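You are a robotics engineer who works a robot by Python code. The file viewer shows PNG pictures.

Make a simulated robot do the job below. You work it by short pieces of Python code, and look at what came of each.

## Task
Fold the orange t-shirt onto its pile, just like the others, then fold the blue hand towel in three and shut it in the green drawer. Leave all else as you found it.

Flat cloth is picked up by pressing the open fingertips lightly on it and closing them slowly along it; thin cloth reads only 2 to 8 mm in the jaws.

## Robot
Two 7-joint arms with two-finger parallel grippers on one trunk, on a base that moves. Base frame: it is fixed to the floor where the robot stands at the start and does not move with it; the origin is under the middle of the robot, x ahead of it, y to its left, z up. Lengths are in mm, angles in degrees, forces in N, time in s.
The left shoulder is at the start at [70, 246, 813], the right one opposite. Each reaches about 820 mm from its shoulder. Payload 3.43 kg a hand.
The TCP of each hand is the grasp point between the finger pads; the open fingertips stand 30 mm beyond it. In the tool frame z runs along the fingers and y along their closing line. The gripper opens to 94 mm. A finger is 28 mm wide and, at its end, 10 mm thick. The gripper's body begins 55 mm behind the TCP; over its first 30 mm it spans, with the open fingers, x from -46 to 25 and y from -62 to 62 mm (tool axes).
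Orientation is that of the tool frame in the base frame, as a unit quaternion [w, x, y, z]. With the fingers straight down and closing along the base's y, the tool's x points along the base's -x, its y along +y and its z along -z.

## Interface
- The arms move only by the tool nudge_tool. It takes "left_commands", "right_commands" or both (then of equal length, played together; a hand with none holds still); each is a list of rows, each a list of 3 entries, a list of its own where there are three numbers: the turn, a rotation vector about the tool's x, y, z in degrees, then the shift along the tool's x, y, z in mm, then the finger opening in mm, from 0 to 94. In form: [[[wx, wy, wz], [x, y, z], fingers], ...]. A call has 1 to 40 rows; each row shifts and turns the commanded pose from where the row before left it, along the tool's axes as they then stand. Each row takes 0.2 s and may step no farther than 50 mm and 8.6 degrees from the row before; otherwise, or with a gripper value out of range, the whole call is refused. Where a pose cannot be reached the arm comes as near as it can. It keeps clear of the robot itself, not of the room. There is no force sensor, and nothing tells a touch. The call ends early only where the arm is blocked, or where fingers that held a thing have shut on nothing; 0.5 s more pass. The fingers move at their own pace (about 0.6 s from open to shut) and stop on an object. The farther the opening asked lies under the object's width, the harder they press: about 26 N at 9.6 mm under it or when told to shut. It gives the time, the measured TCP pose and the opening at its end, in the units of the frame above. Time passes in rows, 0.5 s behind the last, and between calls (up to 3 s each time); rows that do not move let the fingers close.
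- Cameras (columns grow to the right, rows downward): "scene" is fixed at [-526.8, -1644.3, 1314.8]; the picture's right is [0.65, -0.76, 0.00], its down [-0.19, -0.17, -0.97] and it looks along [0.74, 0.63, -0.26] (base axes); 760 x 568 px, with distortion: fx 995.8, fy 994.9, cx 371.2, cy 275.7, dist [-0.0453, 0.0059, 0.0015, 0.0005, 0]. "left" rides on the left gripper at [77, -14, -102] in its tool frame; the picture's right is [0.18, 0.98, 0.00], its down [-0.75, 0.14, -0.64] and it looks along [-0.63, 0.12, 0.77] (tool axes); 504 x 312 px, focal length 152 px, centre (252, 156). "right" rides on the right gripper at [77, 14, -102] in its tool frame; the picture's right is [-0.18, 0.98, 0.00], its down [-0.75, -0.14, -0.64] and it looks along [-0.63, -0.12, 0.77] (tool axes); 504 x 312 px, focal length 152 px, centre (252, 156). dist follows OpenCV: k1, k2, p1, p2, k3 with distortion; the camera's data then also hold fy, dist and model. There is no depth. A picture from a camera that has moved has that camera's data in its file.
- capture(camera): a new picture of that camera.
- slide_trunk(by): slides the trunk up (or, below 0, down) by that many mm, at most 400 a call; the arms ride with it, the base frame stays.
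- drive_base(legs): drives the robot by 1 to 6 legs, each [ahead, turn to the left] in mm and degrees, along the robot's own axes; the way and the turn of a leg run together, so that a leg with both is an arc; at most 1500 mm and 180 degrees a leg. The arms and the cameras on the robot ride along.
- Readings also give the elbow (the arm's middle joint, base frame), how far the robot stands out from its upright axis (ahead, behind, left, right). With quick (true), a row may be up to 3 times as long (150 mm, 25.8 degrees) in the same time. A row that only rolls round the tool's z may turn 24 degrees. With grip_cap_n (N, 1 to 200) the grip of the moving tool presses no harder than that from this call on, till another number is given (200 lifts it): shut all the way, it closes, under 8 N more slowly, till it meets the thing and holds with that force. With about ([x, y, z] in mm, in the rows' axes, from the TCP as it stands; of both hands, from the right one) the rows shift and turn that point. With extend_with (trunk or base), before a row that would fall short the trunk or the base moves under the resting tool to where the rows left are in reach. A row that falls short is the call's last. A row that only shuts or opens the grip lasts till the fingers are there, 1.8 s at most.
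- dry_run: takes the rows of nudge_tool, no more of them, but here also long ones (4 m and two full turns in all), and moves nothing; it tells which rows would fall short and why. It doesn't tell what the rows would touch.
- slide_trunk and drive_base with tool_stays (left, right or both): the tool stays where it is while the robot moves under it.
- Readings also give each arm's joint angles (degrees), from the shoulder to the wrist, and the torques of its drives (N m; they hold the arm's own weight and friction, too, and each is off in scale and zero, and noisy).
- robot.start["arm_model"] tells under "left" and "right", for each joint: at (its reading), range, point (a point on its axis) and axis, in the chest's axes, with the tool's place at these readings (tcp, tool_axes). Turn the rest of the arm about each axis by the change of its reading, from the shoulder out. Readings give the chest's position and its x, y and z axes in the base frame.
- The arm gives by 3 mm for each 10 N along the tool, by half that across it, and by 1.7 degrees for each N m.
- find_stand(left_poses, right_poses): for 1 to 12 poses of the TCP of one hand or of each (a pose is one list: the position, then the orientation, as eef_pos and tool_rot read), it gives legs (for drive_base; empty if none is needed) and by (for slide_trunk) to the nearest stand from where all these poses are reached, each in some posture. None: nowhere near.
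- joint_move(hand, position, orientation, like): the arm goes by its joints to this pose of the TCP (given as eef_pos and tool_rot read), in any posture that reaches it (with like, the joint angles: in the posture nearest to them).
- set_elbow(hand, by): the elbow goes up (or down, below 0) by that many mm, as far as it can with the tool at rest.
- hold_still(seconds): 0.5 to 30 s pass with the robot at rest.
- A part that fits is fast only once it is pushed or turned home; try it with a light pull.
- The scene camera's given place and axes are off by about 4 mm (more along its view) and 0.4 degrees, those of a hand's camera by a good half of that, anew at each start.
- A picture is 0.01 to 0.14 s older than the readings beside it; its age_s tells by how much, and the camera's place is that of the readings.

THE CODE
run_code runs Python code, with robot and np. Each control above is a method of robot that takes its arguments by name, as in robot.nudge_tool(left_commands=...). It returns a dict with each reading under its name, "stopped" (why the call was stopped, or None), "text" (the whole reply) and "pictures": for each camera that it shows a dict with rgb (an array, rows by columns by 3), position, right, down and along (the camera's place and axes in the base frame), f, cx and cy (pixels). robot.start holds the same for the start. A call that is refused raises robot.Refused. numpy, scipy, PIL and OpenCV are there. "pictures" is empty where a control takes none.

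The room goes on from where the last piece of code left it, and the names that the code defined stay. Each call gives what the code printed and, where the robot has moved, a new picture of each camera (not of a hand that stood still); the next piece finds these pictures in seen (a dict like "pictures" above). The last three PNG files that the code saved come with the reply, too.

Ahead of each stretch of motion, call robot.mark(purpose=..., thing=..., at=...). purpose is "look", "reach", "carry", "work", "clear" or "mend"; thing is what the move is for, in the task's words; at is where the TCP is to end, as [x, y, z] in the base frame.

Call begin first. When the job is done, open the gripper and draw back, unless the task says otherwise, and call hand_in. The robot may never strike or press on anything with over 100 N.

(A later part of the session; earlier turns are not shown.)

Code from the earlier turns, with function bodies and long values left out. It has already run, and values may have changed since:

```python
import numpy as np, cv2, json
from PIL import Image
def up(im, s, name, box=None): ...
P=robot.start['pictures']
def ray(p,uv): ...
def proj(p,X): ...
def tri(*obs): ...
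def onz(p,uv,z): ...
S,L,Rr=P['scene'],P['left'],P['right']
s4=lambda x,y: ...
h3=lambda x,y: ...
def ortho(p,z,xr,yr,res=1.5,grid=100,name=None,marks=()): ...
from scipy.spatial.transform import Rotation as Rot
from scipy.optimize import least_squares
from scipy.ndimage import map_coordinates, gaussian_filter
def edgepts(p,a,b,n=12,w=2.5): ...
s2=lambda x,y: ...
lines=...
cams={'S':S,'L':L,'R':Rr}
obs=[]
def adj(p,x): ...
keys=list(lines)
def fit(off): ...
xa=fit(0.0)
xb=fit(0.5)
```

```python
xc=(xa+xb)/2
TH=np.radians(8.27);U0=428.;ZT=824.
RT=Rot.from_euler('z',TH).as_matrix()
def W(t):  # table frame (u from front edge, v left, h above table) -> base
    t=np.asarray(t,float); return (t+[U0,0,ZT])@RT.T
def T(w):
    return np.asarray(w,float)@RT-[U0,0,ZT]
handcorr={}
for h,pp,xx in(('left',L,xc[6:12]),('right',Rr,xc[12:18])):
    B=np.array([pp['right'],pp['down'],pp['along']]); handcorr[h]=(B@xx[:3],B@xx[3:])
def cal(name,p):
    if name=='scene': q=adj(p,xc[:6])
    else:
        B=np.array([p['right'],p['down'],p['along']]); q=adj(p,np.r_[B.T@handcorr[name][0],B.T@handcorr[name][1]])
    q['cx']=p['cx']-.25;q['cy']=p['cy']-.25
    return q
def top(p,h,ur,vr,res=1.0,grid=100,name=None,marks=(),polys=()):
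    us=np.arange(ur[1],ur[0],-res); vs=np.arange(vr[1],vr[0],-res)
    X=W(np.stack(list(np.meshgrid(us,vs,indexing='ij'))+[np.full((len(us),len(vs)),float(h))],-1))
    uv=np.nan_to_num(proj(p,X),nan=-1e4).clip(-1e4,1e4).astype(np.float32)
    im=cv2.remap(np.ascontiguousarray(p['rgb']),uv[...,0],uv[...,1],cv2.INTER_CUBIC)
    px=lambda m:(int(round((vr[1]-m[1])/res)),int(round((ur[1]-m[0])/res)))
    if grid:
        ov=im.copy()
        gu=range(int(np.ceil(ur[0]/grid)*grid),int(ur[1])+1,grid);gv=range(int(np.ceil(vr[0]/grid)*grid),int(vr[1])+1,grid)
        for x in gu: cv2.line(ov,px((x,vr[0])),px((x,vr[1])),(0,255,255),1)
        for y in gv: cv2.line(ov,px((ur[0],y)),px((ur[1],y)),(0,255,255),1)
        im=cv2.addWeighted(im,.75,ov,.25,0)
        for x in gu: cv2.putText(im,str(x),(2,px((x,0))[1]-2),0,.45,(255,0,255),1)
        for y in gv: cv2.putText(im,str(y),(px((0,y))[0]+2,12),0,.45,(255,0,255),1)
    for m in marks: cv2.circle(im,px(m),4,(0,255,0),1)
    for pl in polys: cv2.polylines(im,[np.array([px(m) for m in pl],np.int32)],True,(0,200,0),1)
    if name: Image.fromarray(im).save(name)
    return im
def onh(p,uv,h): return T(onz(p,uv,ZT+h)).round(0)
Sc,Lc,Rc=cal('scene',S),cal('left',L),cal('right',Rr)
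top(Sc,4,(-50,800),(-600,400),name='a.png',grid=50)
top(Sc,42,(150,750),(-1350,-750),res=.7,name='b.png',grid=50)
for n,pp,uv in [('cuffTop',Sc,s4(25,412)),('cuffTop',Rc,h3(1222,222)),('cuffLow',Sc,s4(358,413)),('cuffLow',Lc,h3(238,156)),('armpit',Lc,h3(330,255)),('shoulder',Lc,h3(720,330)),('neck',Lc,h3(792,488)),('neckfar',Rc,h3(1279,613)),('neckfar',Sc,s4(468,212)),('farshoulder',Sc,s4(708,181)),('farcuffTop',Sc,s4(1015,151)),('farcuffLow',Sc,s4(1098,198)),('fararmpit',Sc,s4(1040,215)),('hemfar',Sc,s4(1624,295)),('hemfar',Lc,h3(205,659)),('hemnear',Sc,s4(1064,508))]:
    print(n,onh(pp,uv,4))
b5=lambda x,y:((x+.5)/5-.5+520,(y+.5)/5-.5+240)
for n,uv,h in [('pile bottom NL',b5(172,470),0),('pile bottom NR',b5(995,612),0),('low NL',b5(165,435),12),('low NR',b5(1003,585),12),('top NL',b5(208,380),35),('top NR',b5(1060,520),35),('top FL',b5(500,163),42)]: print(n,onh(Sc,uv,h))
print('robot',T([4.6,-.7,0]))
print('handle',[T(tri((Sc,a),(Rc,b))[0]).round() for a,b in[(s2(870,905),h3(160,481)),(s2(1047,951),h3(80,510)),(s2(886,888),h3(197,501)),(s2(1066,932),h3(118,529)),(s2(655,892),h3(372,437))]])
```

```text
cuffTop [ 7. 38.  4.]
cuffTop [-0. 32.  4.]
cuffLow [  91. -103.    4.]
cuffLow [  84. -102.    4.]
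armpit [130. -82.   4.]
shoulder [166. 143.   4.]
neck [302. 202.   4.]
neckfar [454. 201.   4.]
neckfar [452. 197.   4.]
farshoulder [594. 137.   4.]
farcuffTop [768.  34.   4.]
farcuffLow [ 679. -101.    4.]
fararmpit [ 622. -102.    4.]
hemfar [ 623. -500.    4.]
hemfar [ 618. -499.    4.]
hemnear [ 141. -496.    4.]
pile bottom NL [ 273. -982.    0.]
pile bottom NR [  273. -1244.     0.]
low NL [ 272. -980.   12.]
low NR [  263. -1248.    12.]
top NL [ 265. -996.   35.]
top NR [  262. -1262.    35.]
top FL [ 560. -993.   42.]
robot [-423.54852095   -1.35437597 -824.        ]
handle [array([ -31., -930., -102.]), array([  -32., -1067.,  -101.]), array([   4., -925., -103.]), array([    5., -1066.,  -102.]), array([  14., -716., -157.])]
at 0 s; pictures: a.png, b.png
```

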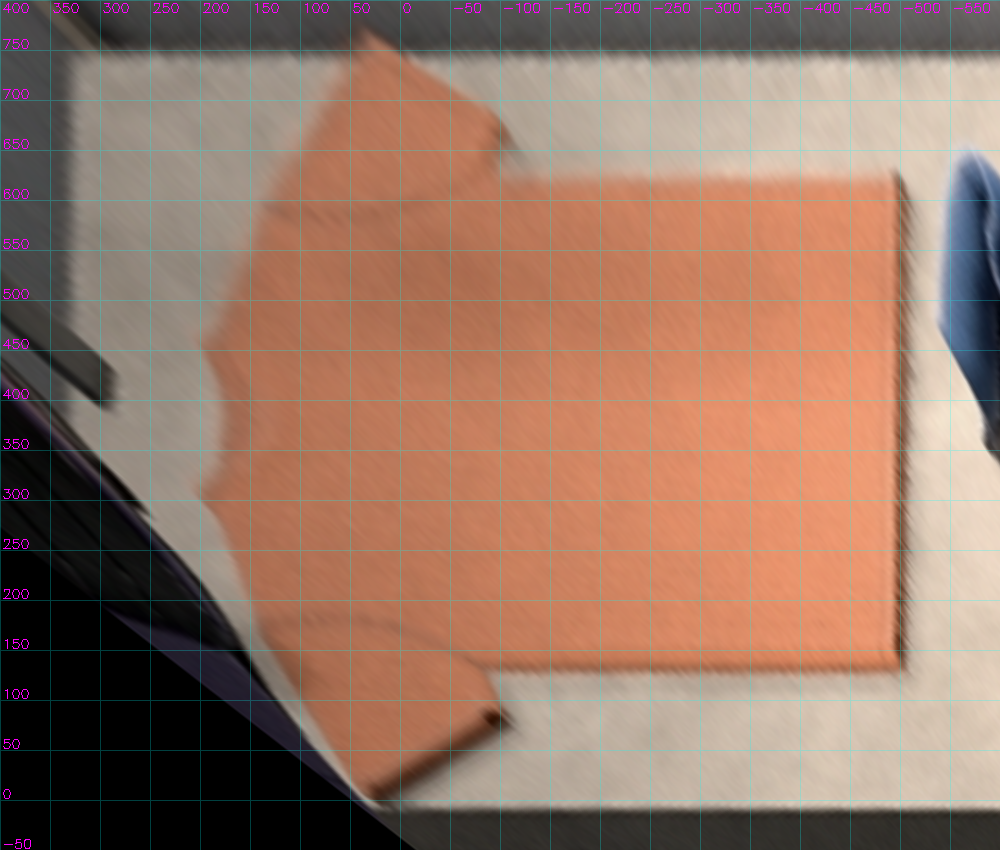

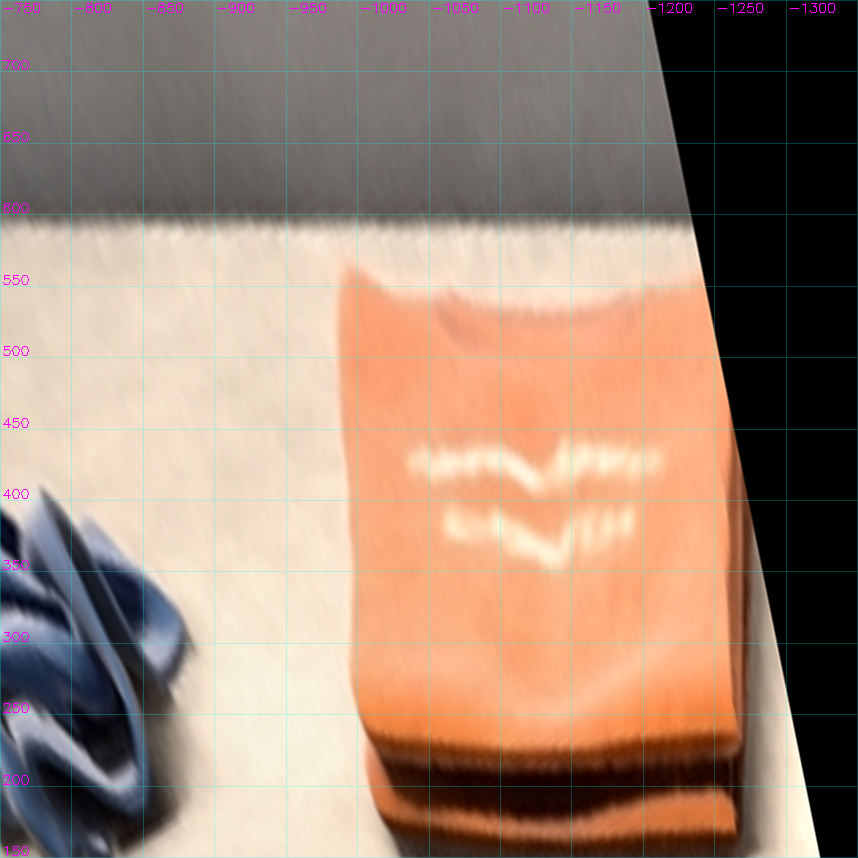

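```python
from scipy.spatial.transform import Slerp
last=robot.start
R0=np.diag([-1.,1,-1])
def q2R(q): return Rot.from_quat([q[1],q[2],q[3],q[0]]).as_matrix()
def R2q(Rm):
    q=Rot.from_matrix(Rm).as_quat(); return [q[3],q[0],q[1],q[2]]
def ori(yaw=0,tilt=0,tdir=0):
    # table frame: fingers down, closing along v at yaw 0; fingers lean by tilt toward direction tdir (0=+u, 90=+v)
    a=np.radians(tdir); ax=np.array([np.sin(a),-np.cos(a),0])
    return RT@Rot.from_rotvec(np.radians(tilt)*ax).as_matrix()@Rot.from_euler('z',yaw,degrees=True).as_matrix()@R0
def tip(t,Rm): # TCP pose for fingertip centre at table coords t
    return (W(t)-30*Rm[:,2],Rm)
def cur(h,r=None):
    r=r or last
    return (np.array(r[h+'_eef_pos'],float),q2R(r[h+'_tool_rot']))
def rows_from(p0,seq):
    rows=[];p,Rm=p0
    for (q,Rq,g) in seq:
        rows.append([list(map(float,np.degrees(Rot.from_matrix(Rm.T@Rq).as_rotvec()))),list(map(float,Rm.T@(q-p))),float(g)])
        p,Rm=q,Rq
    return rows
def lin(a,b,n,ga,gb=None,ease=False):
    gb=ga if gb is None else gb
    sl=Slerp([0,1],Rot.from_matrix([a[1],b[1]]));out=[]
    for i in range(1,n+1):
        f=i/n
        if ease: f=.5*f+.5*(3*f*f-2*f**3)
        out.append((a[0]+(b[0]-a[0])*f,sl(f).as_matrix(),ga+(gb-ga)*f))
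    return out
def show(r):
    global last
    last=r
    print('t',r.get('clock'),'stopped',r['stopped'],'base',r['robot x, y, heading'],'chest z',r['chest position'][2],'out',r['stands out'])
    for h in('left','right'):
        p,Rm=cur(h,r)
        print(h,'tip',T(p+30*Rm[:,2]).round(1),'grip',r[h+'_grip_width'],'elbow',T(r[h+'_elbow']).round(),'q',r[h+'_joint angles'],'tq',r[h+'_joint torques'])
AM=robot.start['arm_model']
def fk(h,q):
    m=AM[h];Rm=np.eye(3);t=np.zeros(3);pts=[]
    for i in range(7):
        a=np.array(m['axis'][i]);a=a/np.linalg.norm(a);c=np.array(m['point'][i])
        pts.append(Rm@c+t)
        Ri=Rot.from_rotvec(a*np.radians(q[i]-m['at'][i])).as_matrix()
        t=Rm@(c-Ri@c)+t;Rm=Rm@Ri
    return Rm@np.array(m['tcp'])+t,Rm@np.array(m['tool_axes']).T,pts
for q4 in(2,10,20,30,60,90,120,144):
    q=list(AM['left']['at']);q[3]=q4;_,_,pts=fk('left',q);print(q4,np.linalg.norm(pts[5]-pts[1]).round())
a=tip((45,25,60),ori(-90));b=tip((160,-478,60),ori(90))
d=robot.dry_run(left_commands=rows_from(cur('left'),[(*a,55)]),right_commands=rows_from(cur('right'),[(*b,55)]))
print(d)
print(robot.find_stand(left_poses=[list(a[0])+R2q(a[1])],right_poses=[list(b[0])+R2q(b[1])]))
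```

```text
2 625.0
10 627.0
20 625.0
30 618.0
60 571.0
90 484.0
120 365.0
144 253.0
{'stopped': None, 'text': 'right hand would fall short: row 1 (row 1: the arm is stretched; short by 58.0 mm and 16.0 degrees; the last pose is in reach with the trunk moved by 100.0 mm; with extend_with the robot looks for a place from which the rows are in reach)', 'right hand would fall short': 'row 1 (row 1: the arm is stretched; short by 58.0 mm and 16.0 degrees; the last pose is in reach with the trunk moved by 100.0 mm; with extend_with the robot looks for a place from which the rows are in reach)', 'pictures': {}}
{'stopped': None, 'text': 'legs: [[150.0, 0.0]]\nby: 100.0', 'legs': [[150.0, 0.0]], 'by': 100.0, 'pictures': {}}
at 0 s; pictures: scene
```

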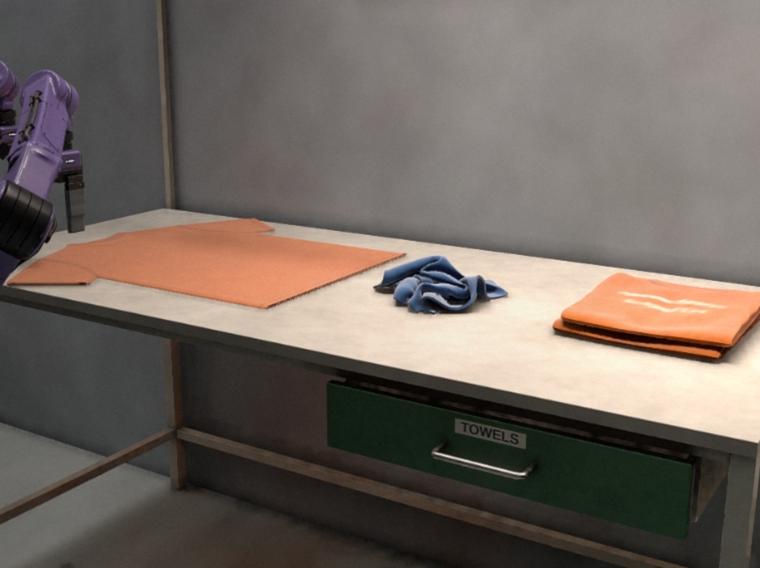

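```python
def base_now():
    x,y,hd=last['robot x, y, heading']; return np.array([x,y,last['chest position'][2]]),np.radians(hd)
def emu(pose,stand):
    # stand=(u,v,heading rel. table, chest z) -> equivalent pose for the robot as it stands now
    c=W((stand[0],stand[1],0));c[2]=stand[3];Ra=Rot.from_euler('z',TH+np.radians(stand[2])).as_matrix()
    c0,h0=base_now();Rb=Rot.from_euler('z',h0).as_matrix()
    return (Rb@Ra.T@(pose[0]-c)+c0,Rb@Ra.T@pose[1])
def dry(Ls=None,Rs=None,stand=None):
    kw={}
    for h,s in(('left',Ls),('right',Rs)):
        if s is not None:
            s=[((*emu(x[:2],stand),55) if stand else (x[0],x[1],55)) for x in s]
            kw[h+'_commands']=rows_from(cur(h),s)
    return robot.dry_run(**kw)['text']
st=(-423.5,-1.4,-8.07,1103)
Ls=[tip(t,ori(-90)) for t in[(43,25,60),(43,25,0),(-145,25,15),(-90,25,100),(30,25,140),(150,25,100),(200,25,12),(260,25,12)]]
Rs=[tip(t,ori(90)) for t in[(168,-478,60),(168,-478,0),(-20,-478,15),(-5,-478,35),(30,-478,45),(60,-478,35),(75,-478,12),(135,-478,12)]]
print(dry(Ls,Rs,st))
```

```text
every row is in reach
at 0 s; pictures: scene
```

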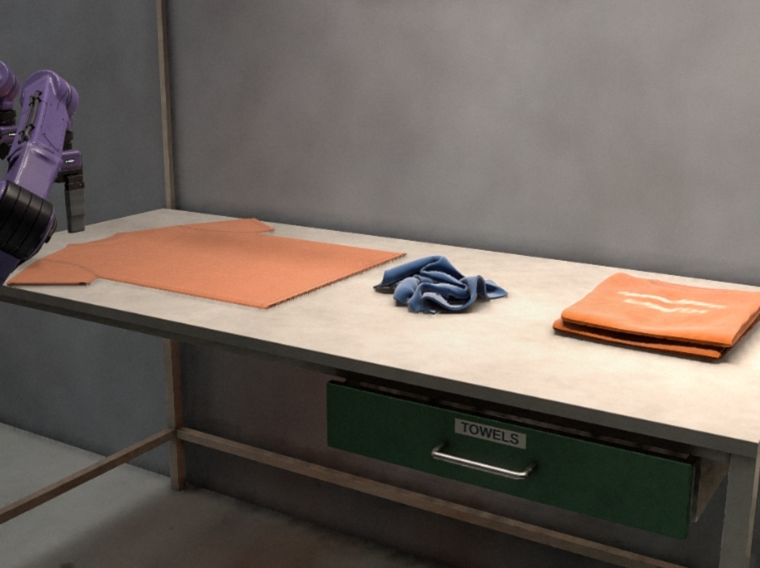

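```python
for D in(240,210,180):
    st=(-D,-30,-8,1103)
    Ls=[tip(t,ori(-90)) for t in[(500,25,60),(500,25,0),(300,25,140),(130,25,12)]]
    Rs=[tip(t,ori(90)) for t in[(375,-478,60),(375,-478,0),(300,-478,45),(250,-478,12)]]
    print('far',D,dry(Ls,Rs,st))
for hd in(0,-8,-20,-35,-50):
    st=(-210,-30,hd,1103)
    vs=[150,50,-50,-150,-250,-350,-470]
    print('half',hd,dry([tip((275,v,10),ori(0)) for v in vs],[tip((55,v,10),ori(0)) for v in vs],st))
for D in(240,200):
    st=(-D,-1118,0,1103)
    pts=[(265,400,60),(400,260,55),(500,150,45),(590,45,45)]
    print('pile',D,dry([tip((u,-1008,h),ori(90,t)) for u,h,t in pts],[tip((u,-1228,h),ori(90,t)) for u,h,t in pts],st))
```

```text
far 240 left hand would fall short: row 1, 2 (row 1: the arm is stretched; short by 85.0 mm and 16.0 degrees; another posture of the arm reaches the last pose; with extend_with the robot looks for a place from which the rows are in reach)
far 210 left hand would fall short: row 1, 2 (row 1: the arm is stretched; short by 20.0 mm and 4.0 degrees; another posture of the arm reaches the last pose; with extend_with the robot looks for a place from which the rows are in reach)
far 180 every row is in reach
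half 0 left hand would fall short: row 5, 6, 7 (row 5: joint 2 at its end (1 is at the shoulder); short by 34.0 mm and 0.0 degrees; no clear posture reaches the last pose from here; with extend_with the robot looks for a place from which the rows are in reach)
right hand would fall short: row 4, 5, 6, 7 (row 4: joint 4 at its end (1 is at the shoulder); short by 20.0 mm and 0.0 degrees; another posture of the arm reaches the last pose; with extend_with the robot looks for a place from which the rows are in reach)
half -8 left hand would fall short: row 6, 7 (row 6: the arm would meet the robot's body; short by 83.0 mm and 0.0 degrees; no clear posture reaches the last pose from here; with extend_with the robot looks for a place from which the rows are in reach)
right hand would fall short: row 5, 6, 7 (row 5: joint 4 at its end (1 is at the shoulder); short by 41.0 mm and 0.0 degrees; another posture of the arm reaches the last pose; with extend_with the robot looks for a place from which the rows are in reach)
half -20 left hand would fall short: row 6, 7 (row 6: joint 2 at its end (1 is at the shoulder); short by 9.0 mm and 0.0 degrees; no clear posture reaches the last pose from here; with extend_with the robot looks for a place from which the rows are in reach)
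right hand would fall short: row 1, 2 (row 1: the arm would meet the robot's body; short by 141.0 mm and 4.0 degrees; another posture of the arm reaches the last pose; with extend_with the robot looks for a place from which the rows are in reach)
half -35 left hand would fall short: row 7 (row 7: the arm is stretched; short by 50.0 mm and 0.0 degrees; no clear posture reaches the last pose from here; it does with the base 200.0 mm ahead and 0.0 to the left; with extend_with the robot looks for a place from which the rows are in reach)
right hand would fall short: row 1, 2, 3 (row 1: the arm would meet the robot's body; short by 292.0 mm and 15.0 degrees; another posture of the arm reaches the last pose; with extend_with the robot looks for a place from which the rows are in reach)
half -50 right hand would fall short: row 1, 2, 3, 4, 5, 6 (row 1: the arm would meet the robot's body; short by 379.0 mm and 25.0 degrees; another posture of the arm reaches the last pose; with extend_with the robot looks for a place from which the rows are in reach)
pile 240 left hand would fall short: row 1, 2 (row 1: joint 1, 7 at its end (1 is at the shoulder); short by 13.0 mm and 9.0 degrees; another posture of the arm reaches the last pose; with extend_with the robot looks for a place from which the rows are in reach)
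right hand would fall short: row 4 (row 4: the arm is stretched; short by 3.0 mm and 0.0 degrees; the last pose is in reach with the trunk moved by -50.0 mm; with extend_with the robot looks for a place from which the rows are in reach)
pile 200 left hand would fall short: row 1, 2, 3 (row 1: joint 1, 7 at its end (1 is at the shoulder); short by 19.0 mm and 12.0 degrees; another posture of the arm reaches the last pose; with extend_with the robot looks for a place from which the rows are in reach)
at 0 s; pictures: scene
```

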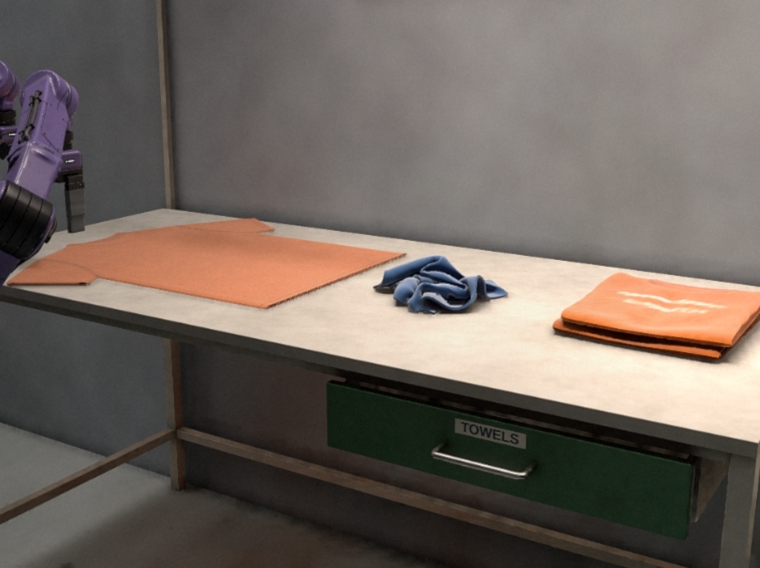

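```python
cmd={}
def go(Ls=None,Rs=None,**kw):
    n=max(len(s) for s in(Ls,Rs) if s is not None)
    a={}
    for h,s in(('left',Ls),('right',Rs)):
        if s is not None:
            s=list(s)+[s[-1]]*(n-len(s))
            a[h+'_commands']=rows_from(cmd[h][:2],s)
    r=robot.nudge_tool(**a,**kw)
    show(r)
    for h,s in(('left',Ls),('right',Rs)):
        if s is not None:
            cmd[h]=s[-1]; p,Rm=cur(h)
            print(h,'err(table axes)',((p-s[-1][0])@RT).round(1),'deg',np.degrees(Rot.from_matrix(Rm@s[-1][1].T).as_rotvec()@RT).round(1))
    if r['stopped'] or 'short' in r['text']: print(r['text'][:600])
    return r
def sync():
    for h in('left','right'): cmd[h]=(*cur(h),cmd[h][2] if h in cmd else 94)
a=tip((43,25,45),ori(-90));b=tip((168,-478,45),ori(90))
robot.mark(purpose='reach',thing='orange t-shirt',at=list(map(float,a[0])))
show(robot.slide_trunk(by=290,tool_stays='both'));sync()
r=go(lin(cmd['left'],a,13,94,52,True),lin(cmd['right'],b,13,94,52,True))
```

```text
t 4.7 stopped None base [4.6, -0.7, 0.2] chest z 1101.3 out [580.0, 270.0, 310.0, 530.0]
left tip [123.8 164.  153. ] grip 94.0 elbow [-171.  219.  525.] q [154.2, 1.6, 2.0, 96.2, 15.9, -68.1, 21.2] tq [13.84, -1.62, -0.71, -6.35, -0.01, 0.32, 0.12]
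right tip [ -60.5 -213.   146.8] grip 94.0 elbow [-254. -487.  381.] q [123.8, 51.9, 70.9, 124.0, -36.2, -103.6, 100.2] tq [10.53, -1.86, 6.9, -2.91, -0.07, 0.12, -0.01]
Traceback (most recent call last):
  File "code10", line 23, in <module>
    r=go(lin(cmd['left'],a,13,94,52,True),lin(cmd['right'],b,13,94,52,True))
  File "code10", line 10, in go
    r=robot.nudge_tool(**a,**kw)
Refused: row 5 steps farther than a row can; nothing moved
at 5 s; pictures: scene
```

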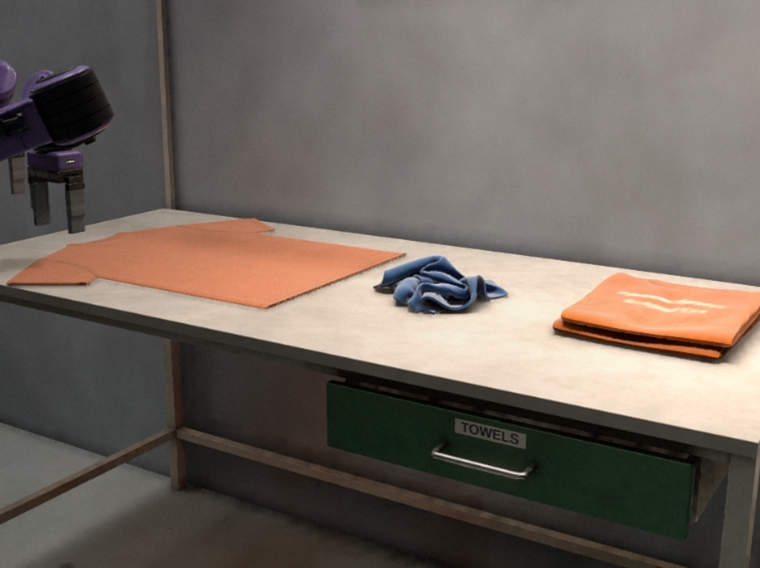

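```python
def nst(a,b,v=45,w=8.2):
    return max(1,int(np.ceil(1.26*max(np.linalg.norm(a[0]-b[0])/v,np.degrees(Rot.from_matrix(a[1].T@b[1]).magnitude())/w))))
n=max(nst(cmd['left'],a),nst(cmd['right'],b));print(n)
r=go(lin(cmd['left'],a,n,94,52,True),lin(cmd['right'],b,n,94,52,True))
def pics(names=('scene','left','right')):
    out={}
    for c in names:
        out[c]=cal(c,robot.capture(camera=c)['pictures'][c])
    return out
p1=pics()
up(p1['left']['rgb'],3,'a.png');up(p1['right']['rgb'],3,'b.png')
```

```text
16
t 8.7 stopped None base [4.6, -0.7, 0.2] chest z 1102.8 out [720.0, 270.0, 310.0, 490.0]
left tip [42.5 24.7 45.2] grip 51.0 elbow [-129.  200.  493.] q [142.7, 1.6, 26.6, 106.6, -12.4, -49.8, -28.5] tq [14.71, 2.18, 1.76, -4.48, 0.11, 0.27, 0.14]
right tip [ 166.7 -477.8   45.6] grip 51.0 elbow [-166. -435.  276.] q [89.6, 36.0, 87.8, 42.1, -54.5, -106.9, -58.4] tq [18.87, 0.36, 5.29, -0.25, -0.14, 0.1, 0.06]
left err(table axes) [-0.4 -0.3  0.2] deg [ 0.1  0.2 -0.1]
right err(table axes) [-1.3  0.3  0.6] deg [-0.2  0.   0.2]
at 9 s; pictures: scene, right, left, a.png, b.png
```

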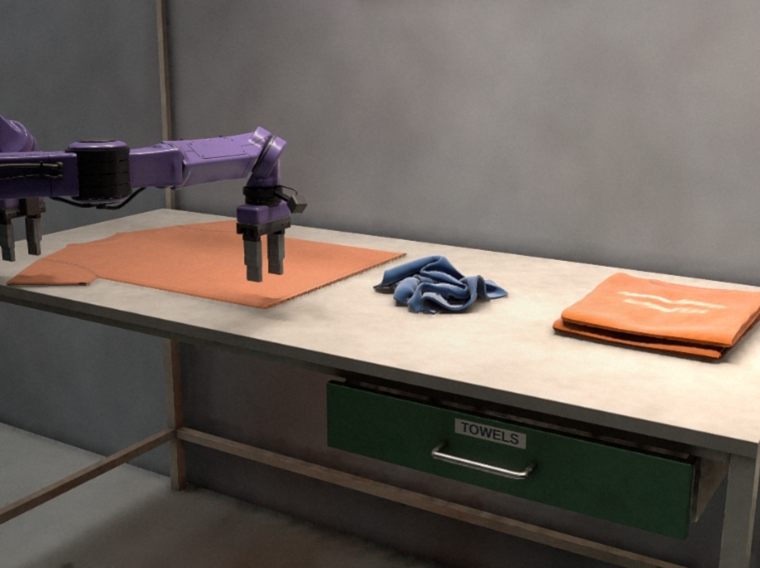

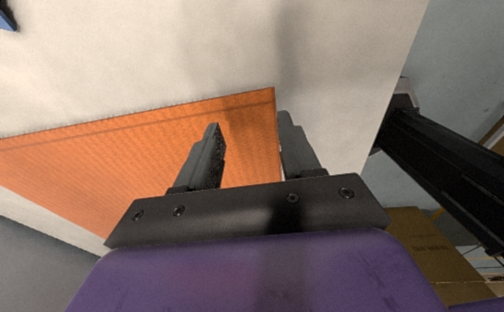

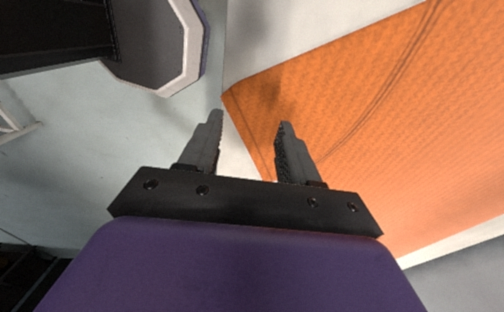

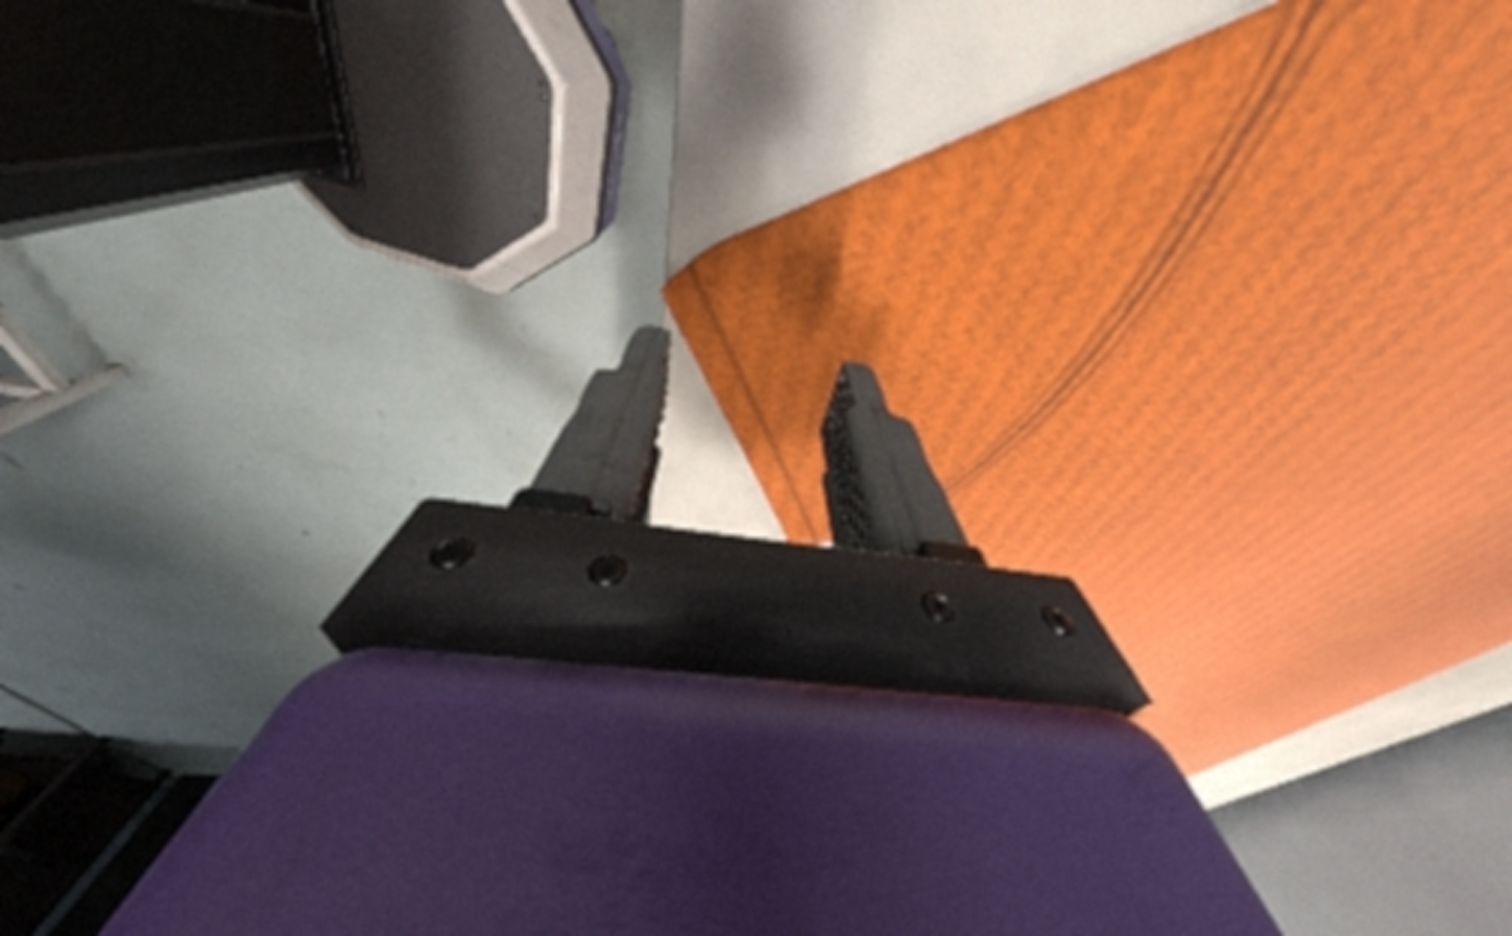

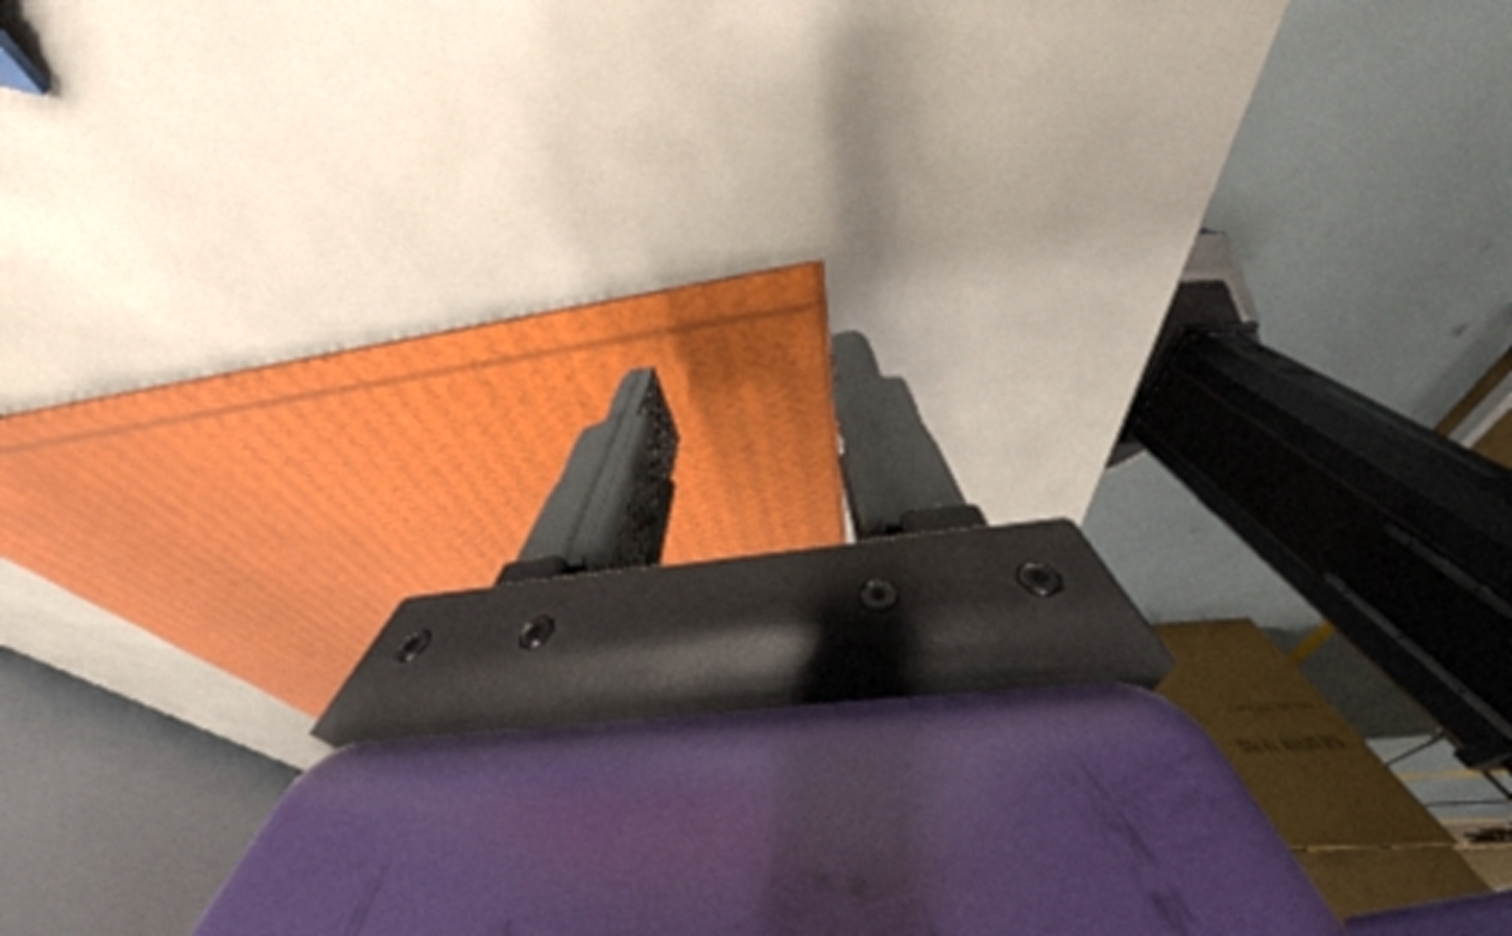

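```python
def TT(*o):
    X,e=tri(*o); return T(X).round(1),e
l1,r1,s1=p1['left'],p1['right'],p1['scene']
print('cufftop',TT((l1,h3(663,291)),(Rc,h3(1222,222))),TT((l1,h3(663,291)),(Sc,s4(25,412))),onh(l1,h3(663,291),4))
print('hem',TT((r1,h3(823,261)),(Sc,s4(1064,508))),onh(r1,h3(823,261),4))
print('table edge',onh(l1,h3(680,20),0),onh(l1,h3(667,270),0),onh(r1,h3(1283,5),0),onh(r1,h3(1090,515),0))
for z in(200,250,300):
    print(z,[onz(l1,h3(*q),z) for q in[(362,183),(330,20),(598,235),(610,90),(500,292)]],onz(r1,h3(1257,327),z),onz(r1,h3(1180,335),z),onz(r1,h3(1135,430),z))
a1=top(l1,4,(-50,300),(-150,200),res=.5,grid=50);a2=top(Lc,4,(-50,300),(-150,200),res=.5,grid=50)
Image.fromarray(np.hstack([a1,a2])).save('a.png')
top(r1,4,(50,400),(-600,-250),res=.5,grid=50,name='b.png');
for h in('left','right'):
    p,Rm=cur(h);print(h,proj(s1,np.array([p+30*Rm[:,2]+s*30*Rm[:,1] for s in(-1,1)])))
up(s1['rgb'],8,'c.png',(215,190,335,320))
```

```text
cufftop (array([ 3.3, 35.8, -1.5]), [1.2, 1.2]) (array([ 5.5, 37.1,  4.2]), [0.4, 0.4]) [ 5. 37.  4.]
hem (array([ 137.2, -501.3,    5. ]), [2.5, 2.5]) [ 139. -503.    4.]
table edge [  5. 111.   0.] [ 6. 44.  0.] [   8. -546.    0.] [   5. -343.    0.]
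200 [array([ -87.8, -129.2,  200. ]), array([-90.8,  55.1, 200. ]), array([256.1, -87. , 200. ]), array([251.1, 100.5, 200. ]), array([ 105.8, -233.5,  200. ])] [-237.2  -99.7  200. ] [-106.7  -89.2  200. ] [-128.8  123.7  200. ]
250 [array([ -55. , -110.8,  250. ]), array([-57.8,  62. , 250. ]), array([267.4, -71.3, 250. ]), array([262.7, 104.5, 250. ]), array([ 126.5, -208.6,  250. ])] [-181.6 -122.5  250. ] [ -59.2 -112.6  250. ] [-80.  87. 250.]
300 [array([-22.3, -92.4, 300. ]), array([-24.9,  68.9, 300. ]), array([278.7, -55.5, 300. ]), array([274.4, 108.6, 300. ]), array([ 147.2, -183.7,  300. ])] [-126.  -145.3  300. ] [ -11.7 -136.1  300. ] [-31.1  50.3 300. ]
left [[ 10.7909719  262.11281878]
 [ 35.75514955 256.06102213]]
right [[276.34223735 275.61959769]
 [255.62746981 282.91991364]]
at 9 s; pictures: a.png, b.png, c.png
```

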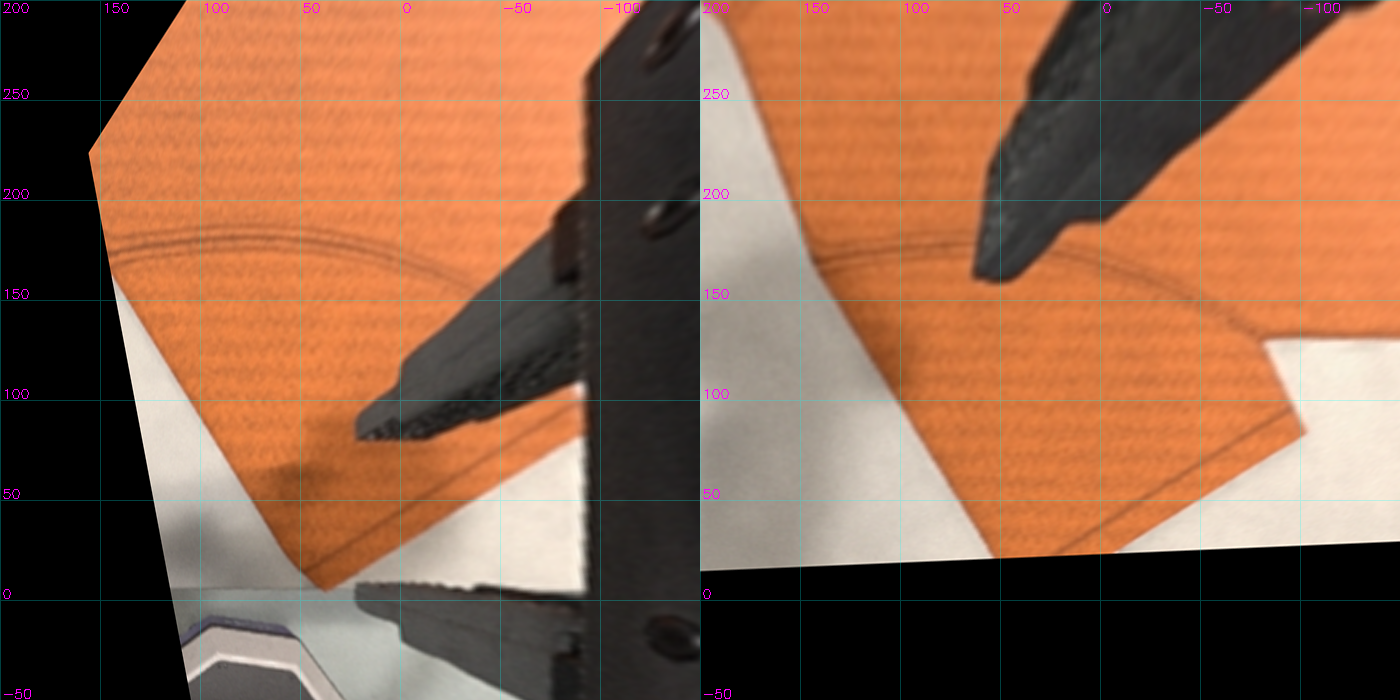

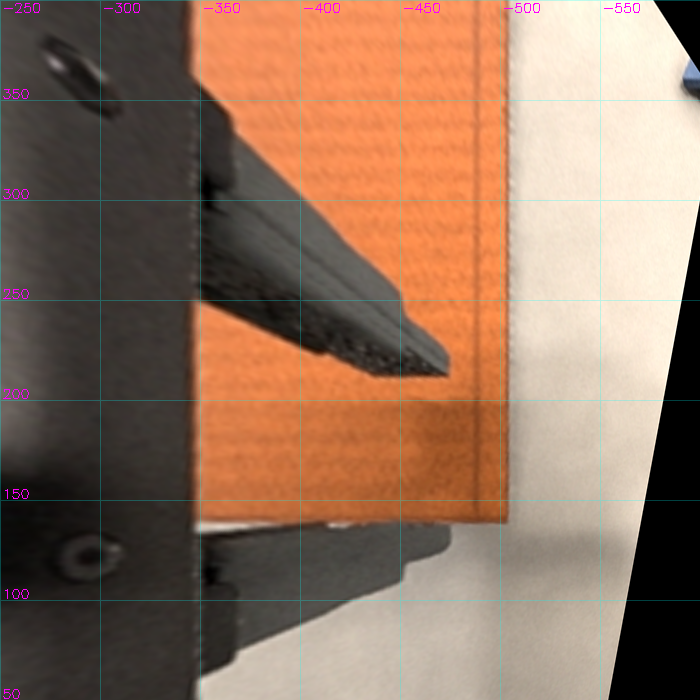

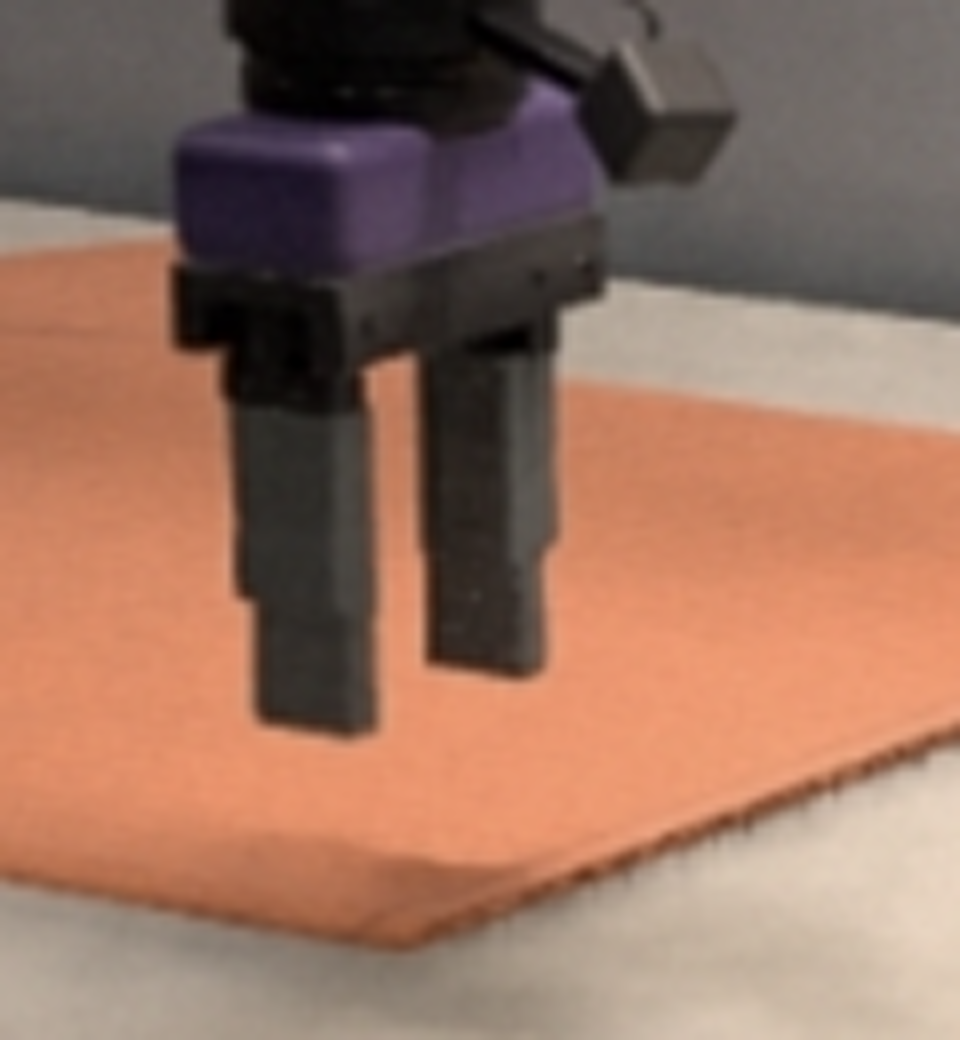

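```python
a=tip((47,30,-1),ori(-90));b=tip((170,-482,-1),ori(90))
robot.mark(purpose='reach',thing='orange t-shirt',at=list(map(float,a[0])))
r=go(lin(cmd['left'],a,5,52,52,True),lin(cmd['right'],b,5,52,52,True))
p2=pics()
up(p2['left']['rgb'],6,'a.png',(170,60,340,190));up(p2['right']['rgb'],6,'b.png',(170,60,340,190));up(p2['scene']['rgb'],10,'c.png',(215,250,315,320))
```

```text
t 10.2 stopped None base [4.6, -0.7, 0.2] chest z 1103.3 out [720.0, 270.0, 310.0, 500.0]
left tip [46.6 30.2 -0.1] grip 51.0 elbow [-110.  188.  471.] q [136.7, -0.4, 24.1, 105.4, -15.9, -43.2, -30.1] tq [14.07, 1.03, 1.25, -4.41, -0.03, 0.27, 0.11]
right tip [ 1.695e+02 -4.817e+02 -4.000e-01] grip 51.0 elbow [-160. -425.  254.] q [84.3, 33.5, 90.0, 37.1, -59.0, -101.6, -63.3] tq [18.11, 0.09, 4.68, -0.58, -0.14, 0.1, -0.01]
left err(table axes) [-0.2  0.1  0.9] deg [ 0.1  0.2 -0.1]
right err(table axes) [-0.5  0.3  0.6] deg [-0.2  0.   0.2]
at 10 s; pictures: scene, right, left, a.png, b.png, c.png
```

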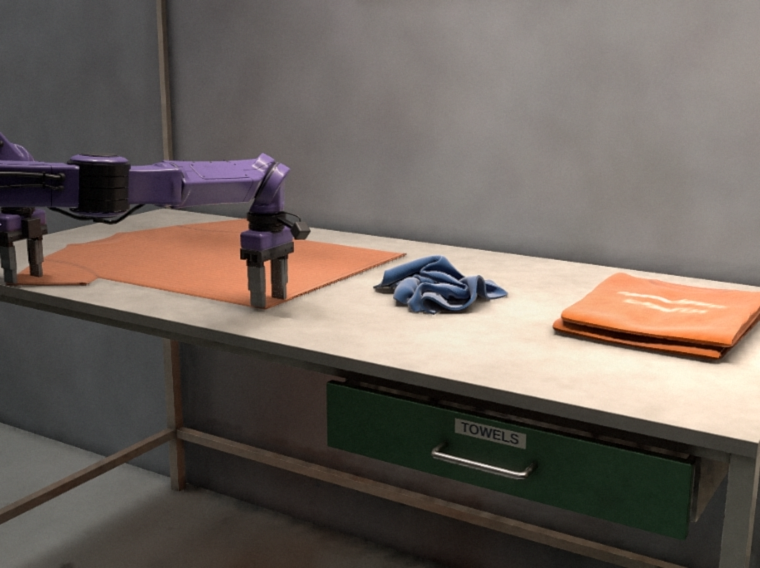

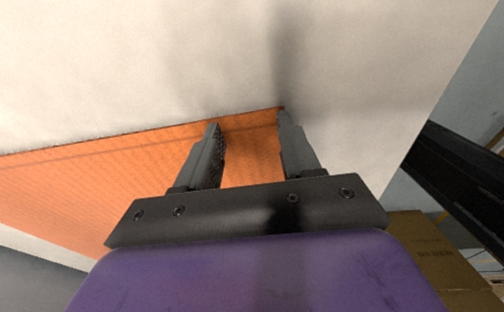

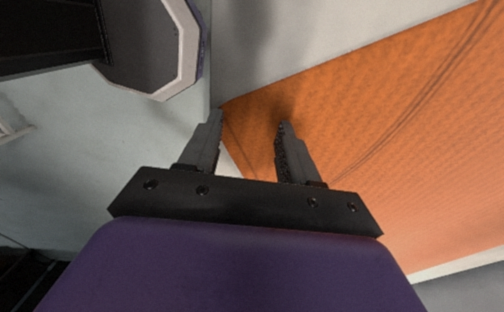

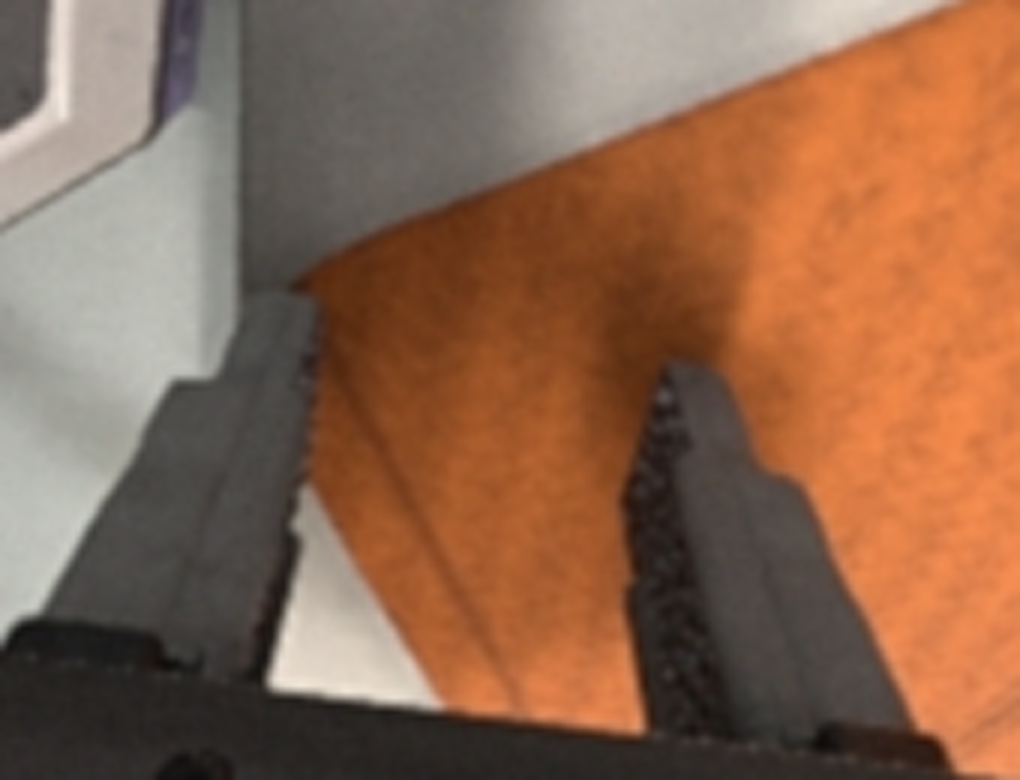

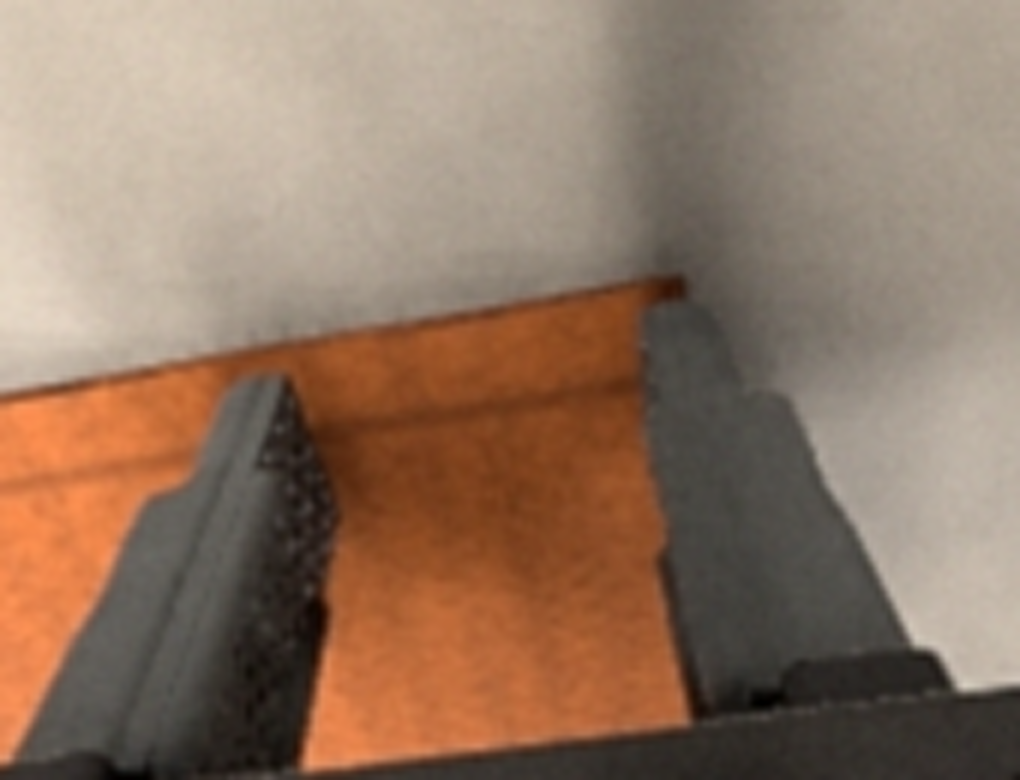

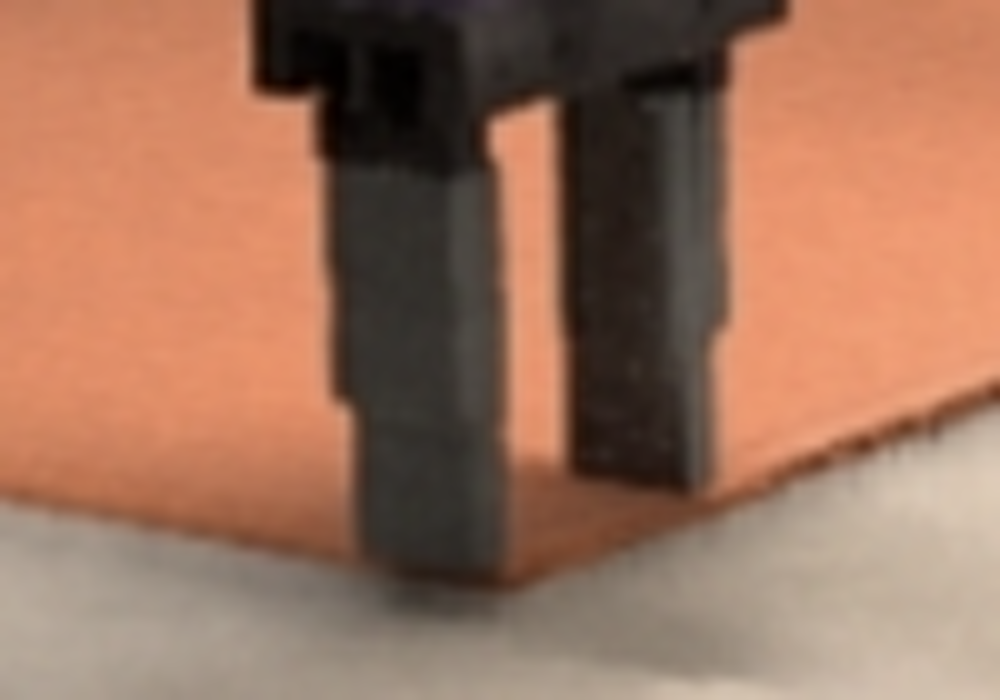

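```python
def sweep(pa,pb,ur,vr,hs,res=.7):
    out=[]
    for h in hs:
        A=top(pa,h,ur,vr,res,0).astype(float).sum(-1);B=top(pb,h,ur,vr,res,0).astype(float).sum(-1)
        f=lambda I:gaussian_filter(I,1.2)-gaussian_filter(I,6)
        A=f(A);B=f(B);out.append((A*B).sum()/np.sqrt((A*A).sum()*(B*B).sum()))
    out=np.array(out);return hs[out.argmax()],out.max().round(2)
hs=np.arange(-16,10,.5)
print('L cloth',sweep(p1['left'],p2['left'],(140,220),(50,105),hs),sweep(p1['left'],p2['left'],(90,135),(60,110),hs),sweep(p1['left'],p2['left'],(150,200),(25,70),hs))
print('R cloth',sweep(p1['right'],p2['right'],(240,340),(-520,-470),hs),sweep(p1['right'],p2['right'],(240,340),(-497,-470),hs),sweep(p1['right'],p2['right'],(155,190),(-520,-470),hs))
```

```text
L cloth (np.float64(2.5), np.float64(0.97)) (np.float64(-1.5), np.float64(0.98)) (np.float64(2.5), np.float64(0.97))
R cloth (np.float64(5.0), np.float64(0.91)) (np.float64(6.0), np.float64(0.95)) (np.float64(4.0), np.float64(0.94))
at 10 s; pictures: none, as the robot has not moved
```

```python
np.set_printoptions(suppress=True)
a=tip((47,30,-4),ori(-90));b=tip((170,-482,-4),ori(90))
r=go(lin(cmd['left'],a,1,52),lin(cmd['right'],b,1,52))
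```

```text
t 10.7 stopped None base [4.6, -0.7, 0.2] chest z 1103.4 out [720.0, 270.0, 310.0, 500.0]
left tip [46.6 30.1 -1.1] grip 51.0 elbow [-109.  188.  471.] q [136.4, -0.5, 24.0, 105.3, -16.0, -42.9, -30.1] tq [11.96, 0.63, 0.86, -3.65, 0.02, 0.23, 0.18]
right tip [ 169.2 -481.7   -1.7] grip 51.0 elbow [-159. -424.  253.] q [84.1, 33.4, 89.9, 36.9, -59.1, -101.1, -63.6] tq [16.36, 0.27, 3.92, -0.68, -0.15, -0.06, 0.0]
left err(table axes) [-0.4  0.1  2.9] deg [0. 0. 0.]
right err(table axes) [-0.9  0.4  2.3] deg [-0.2 -0.1  0.2]
at 11 s; pictures: scene
```

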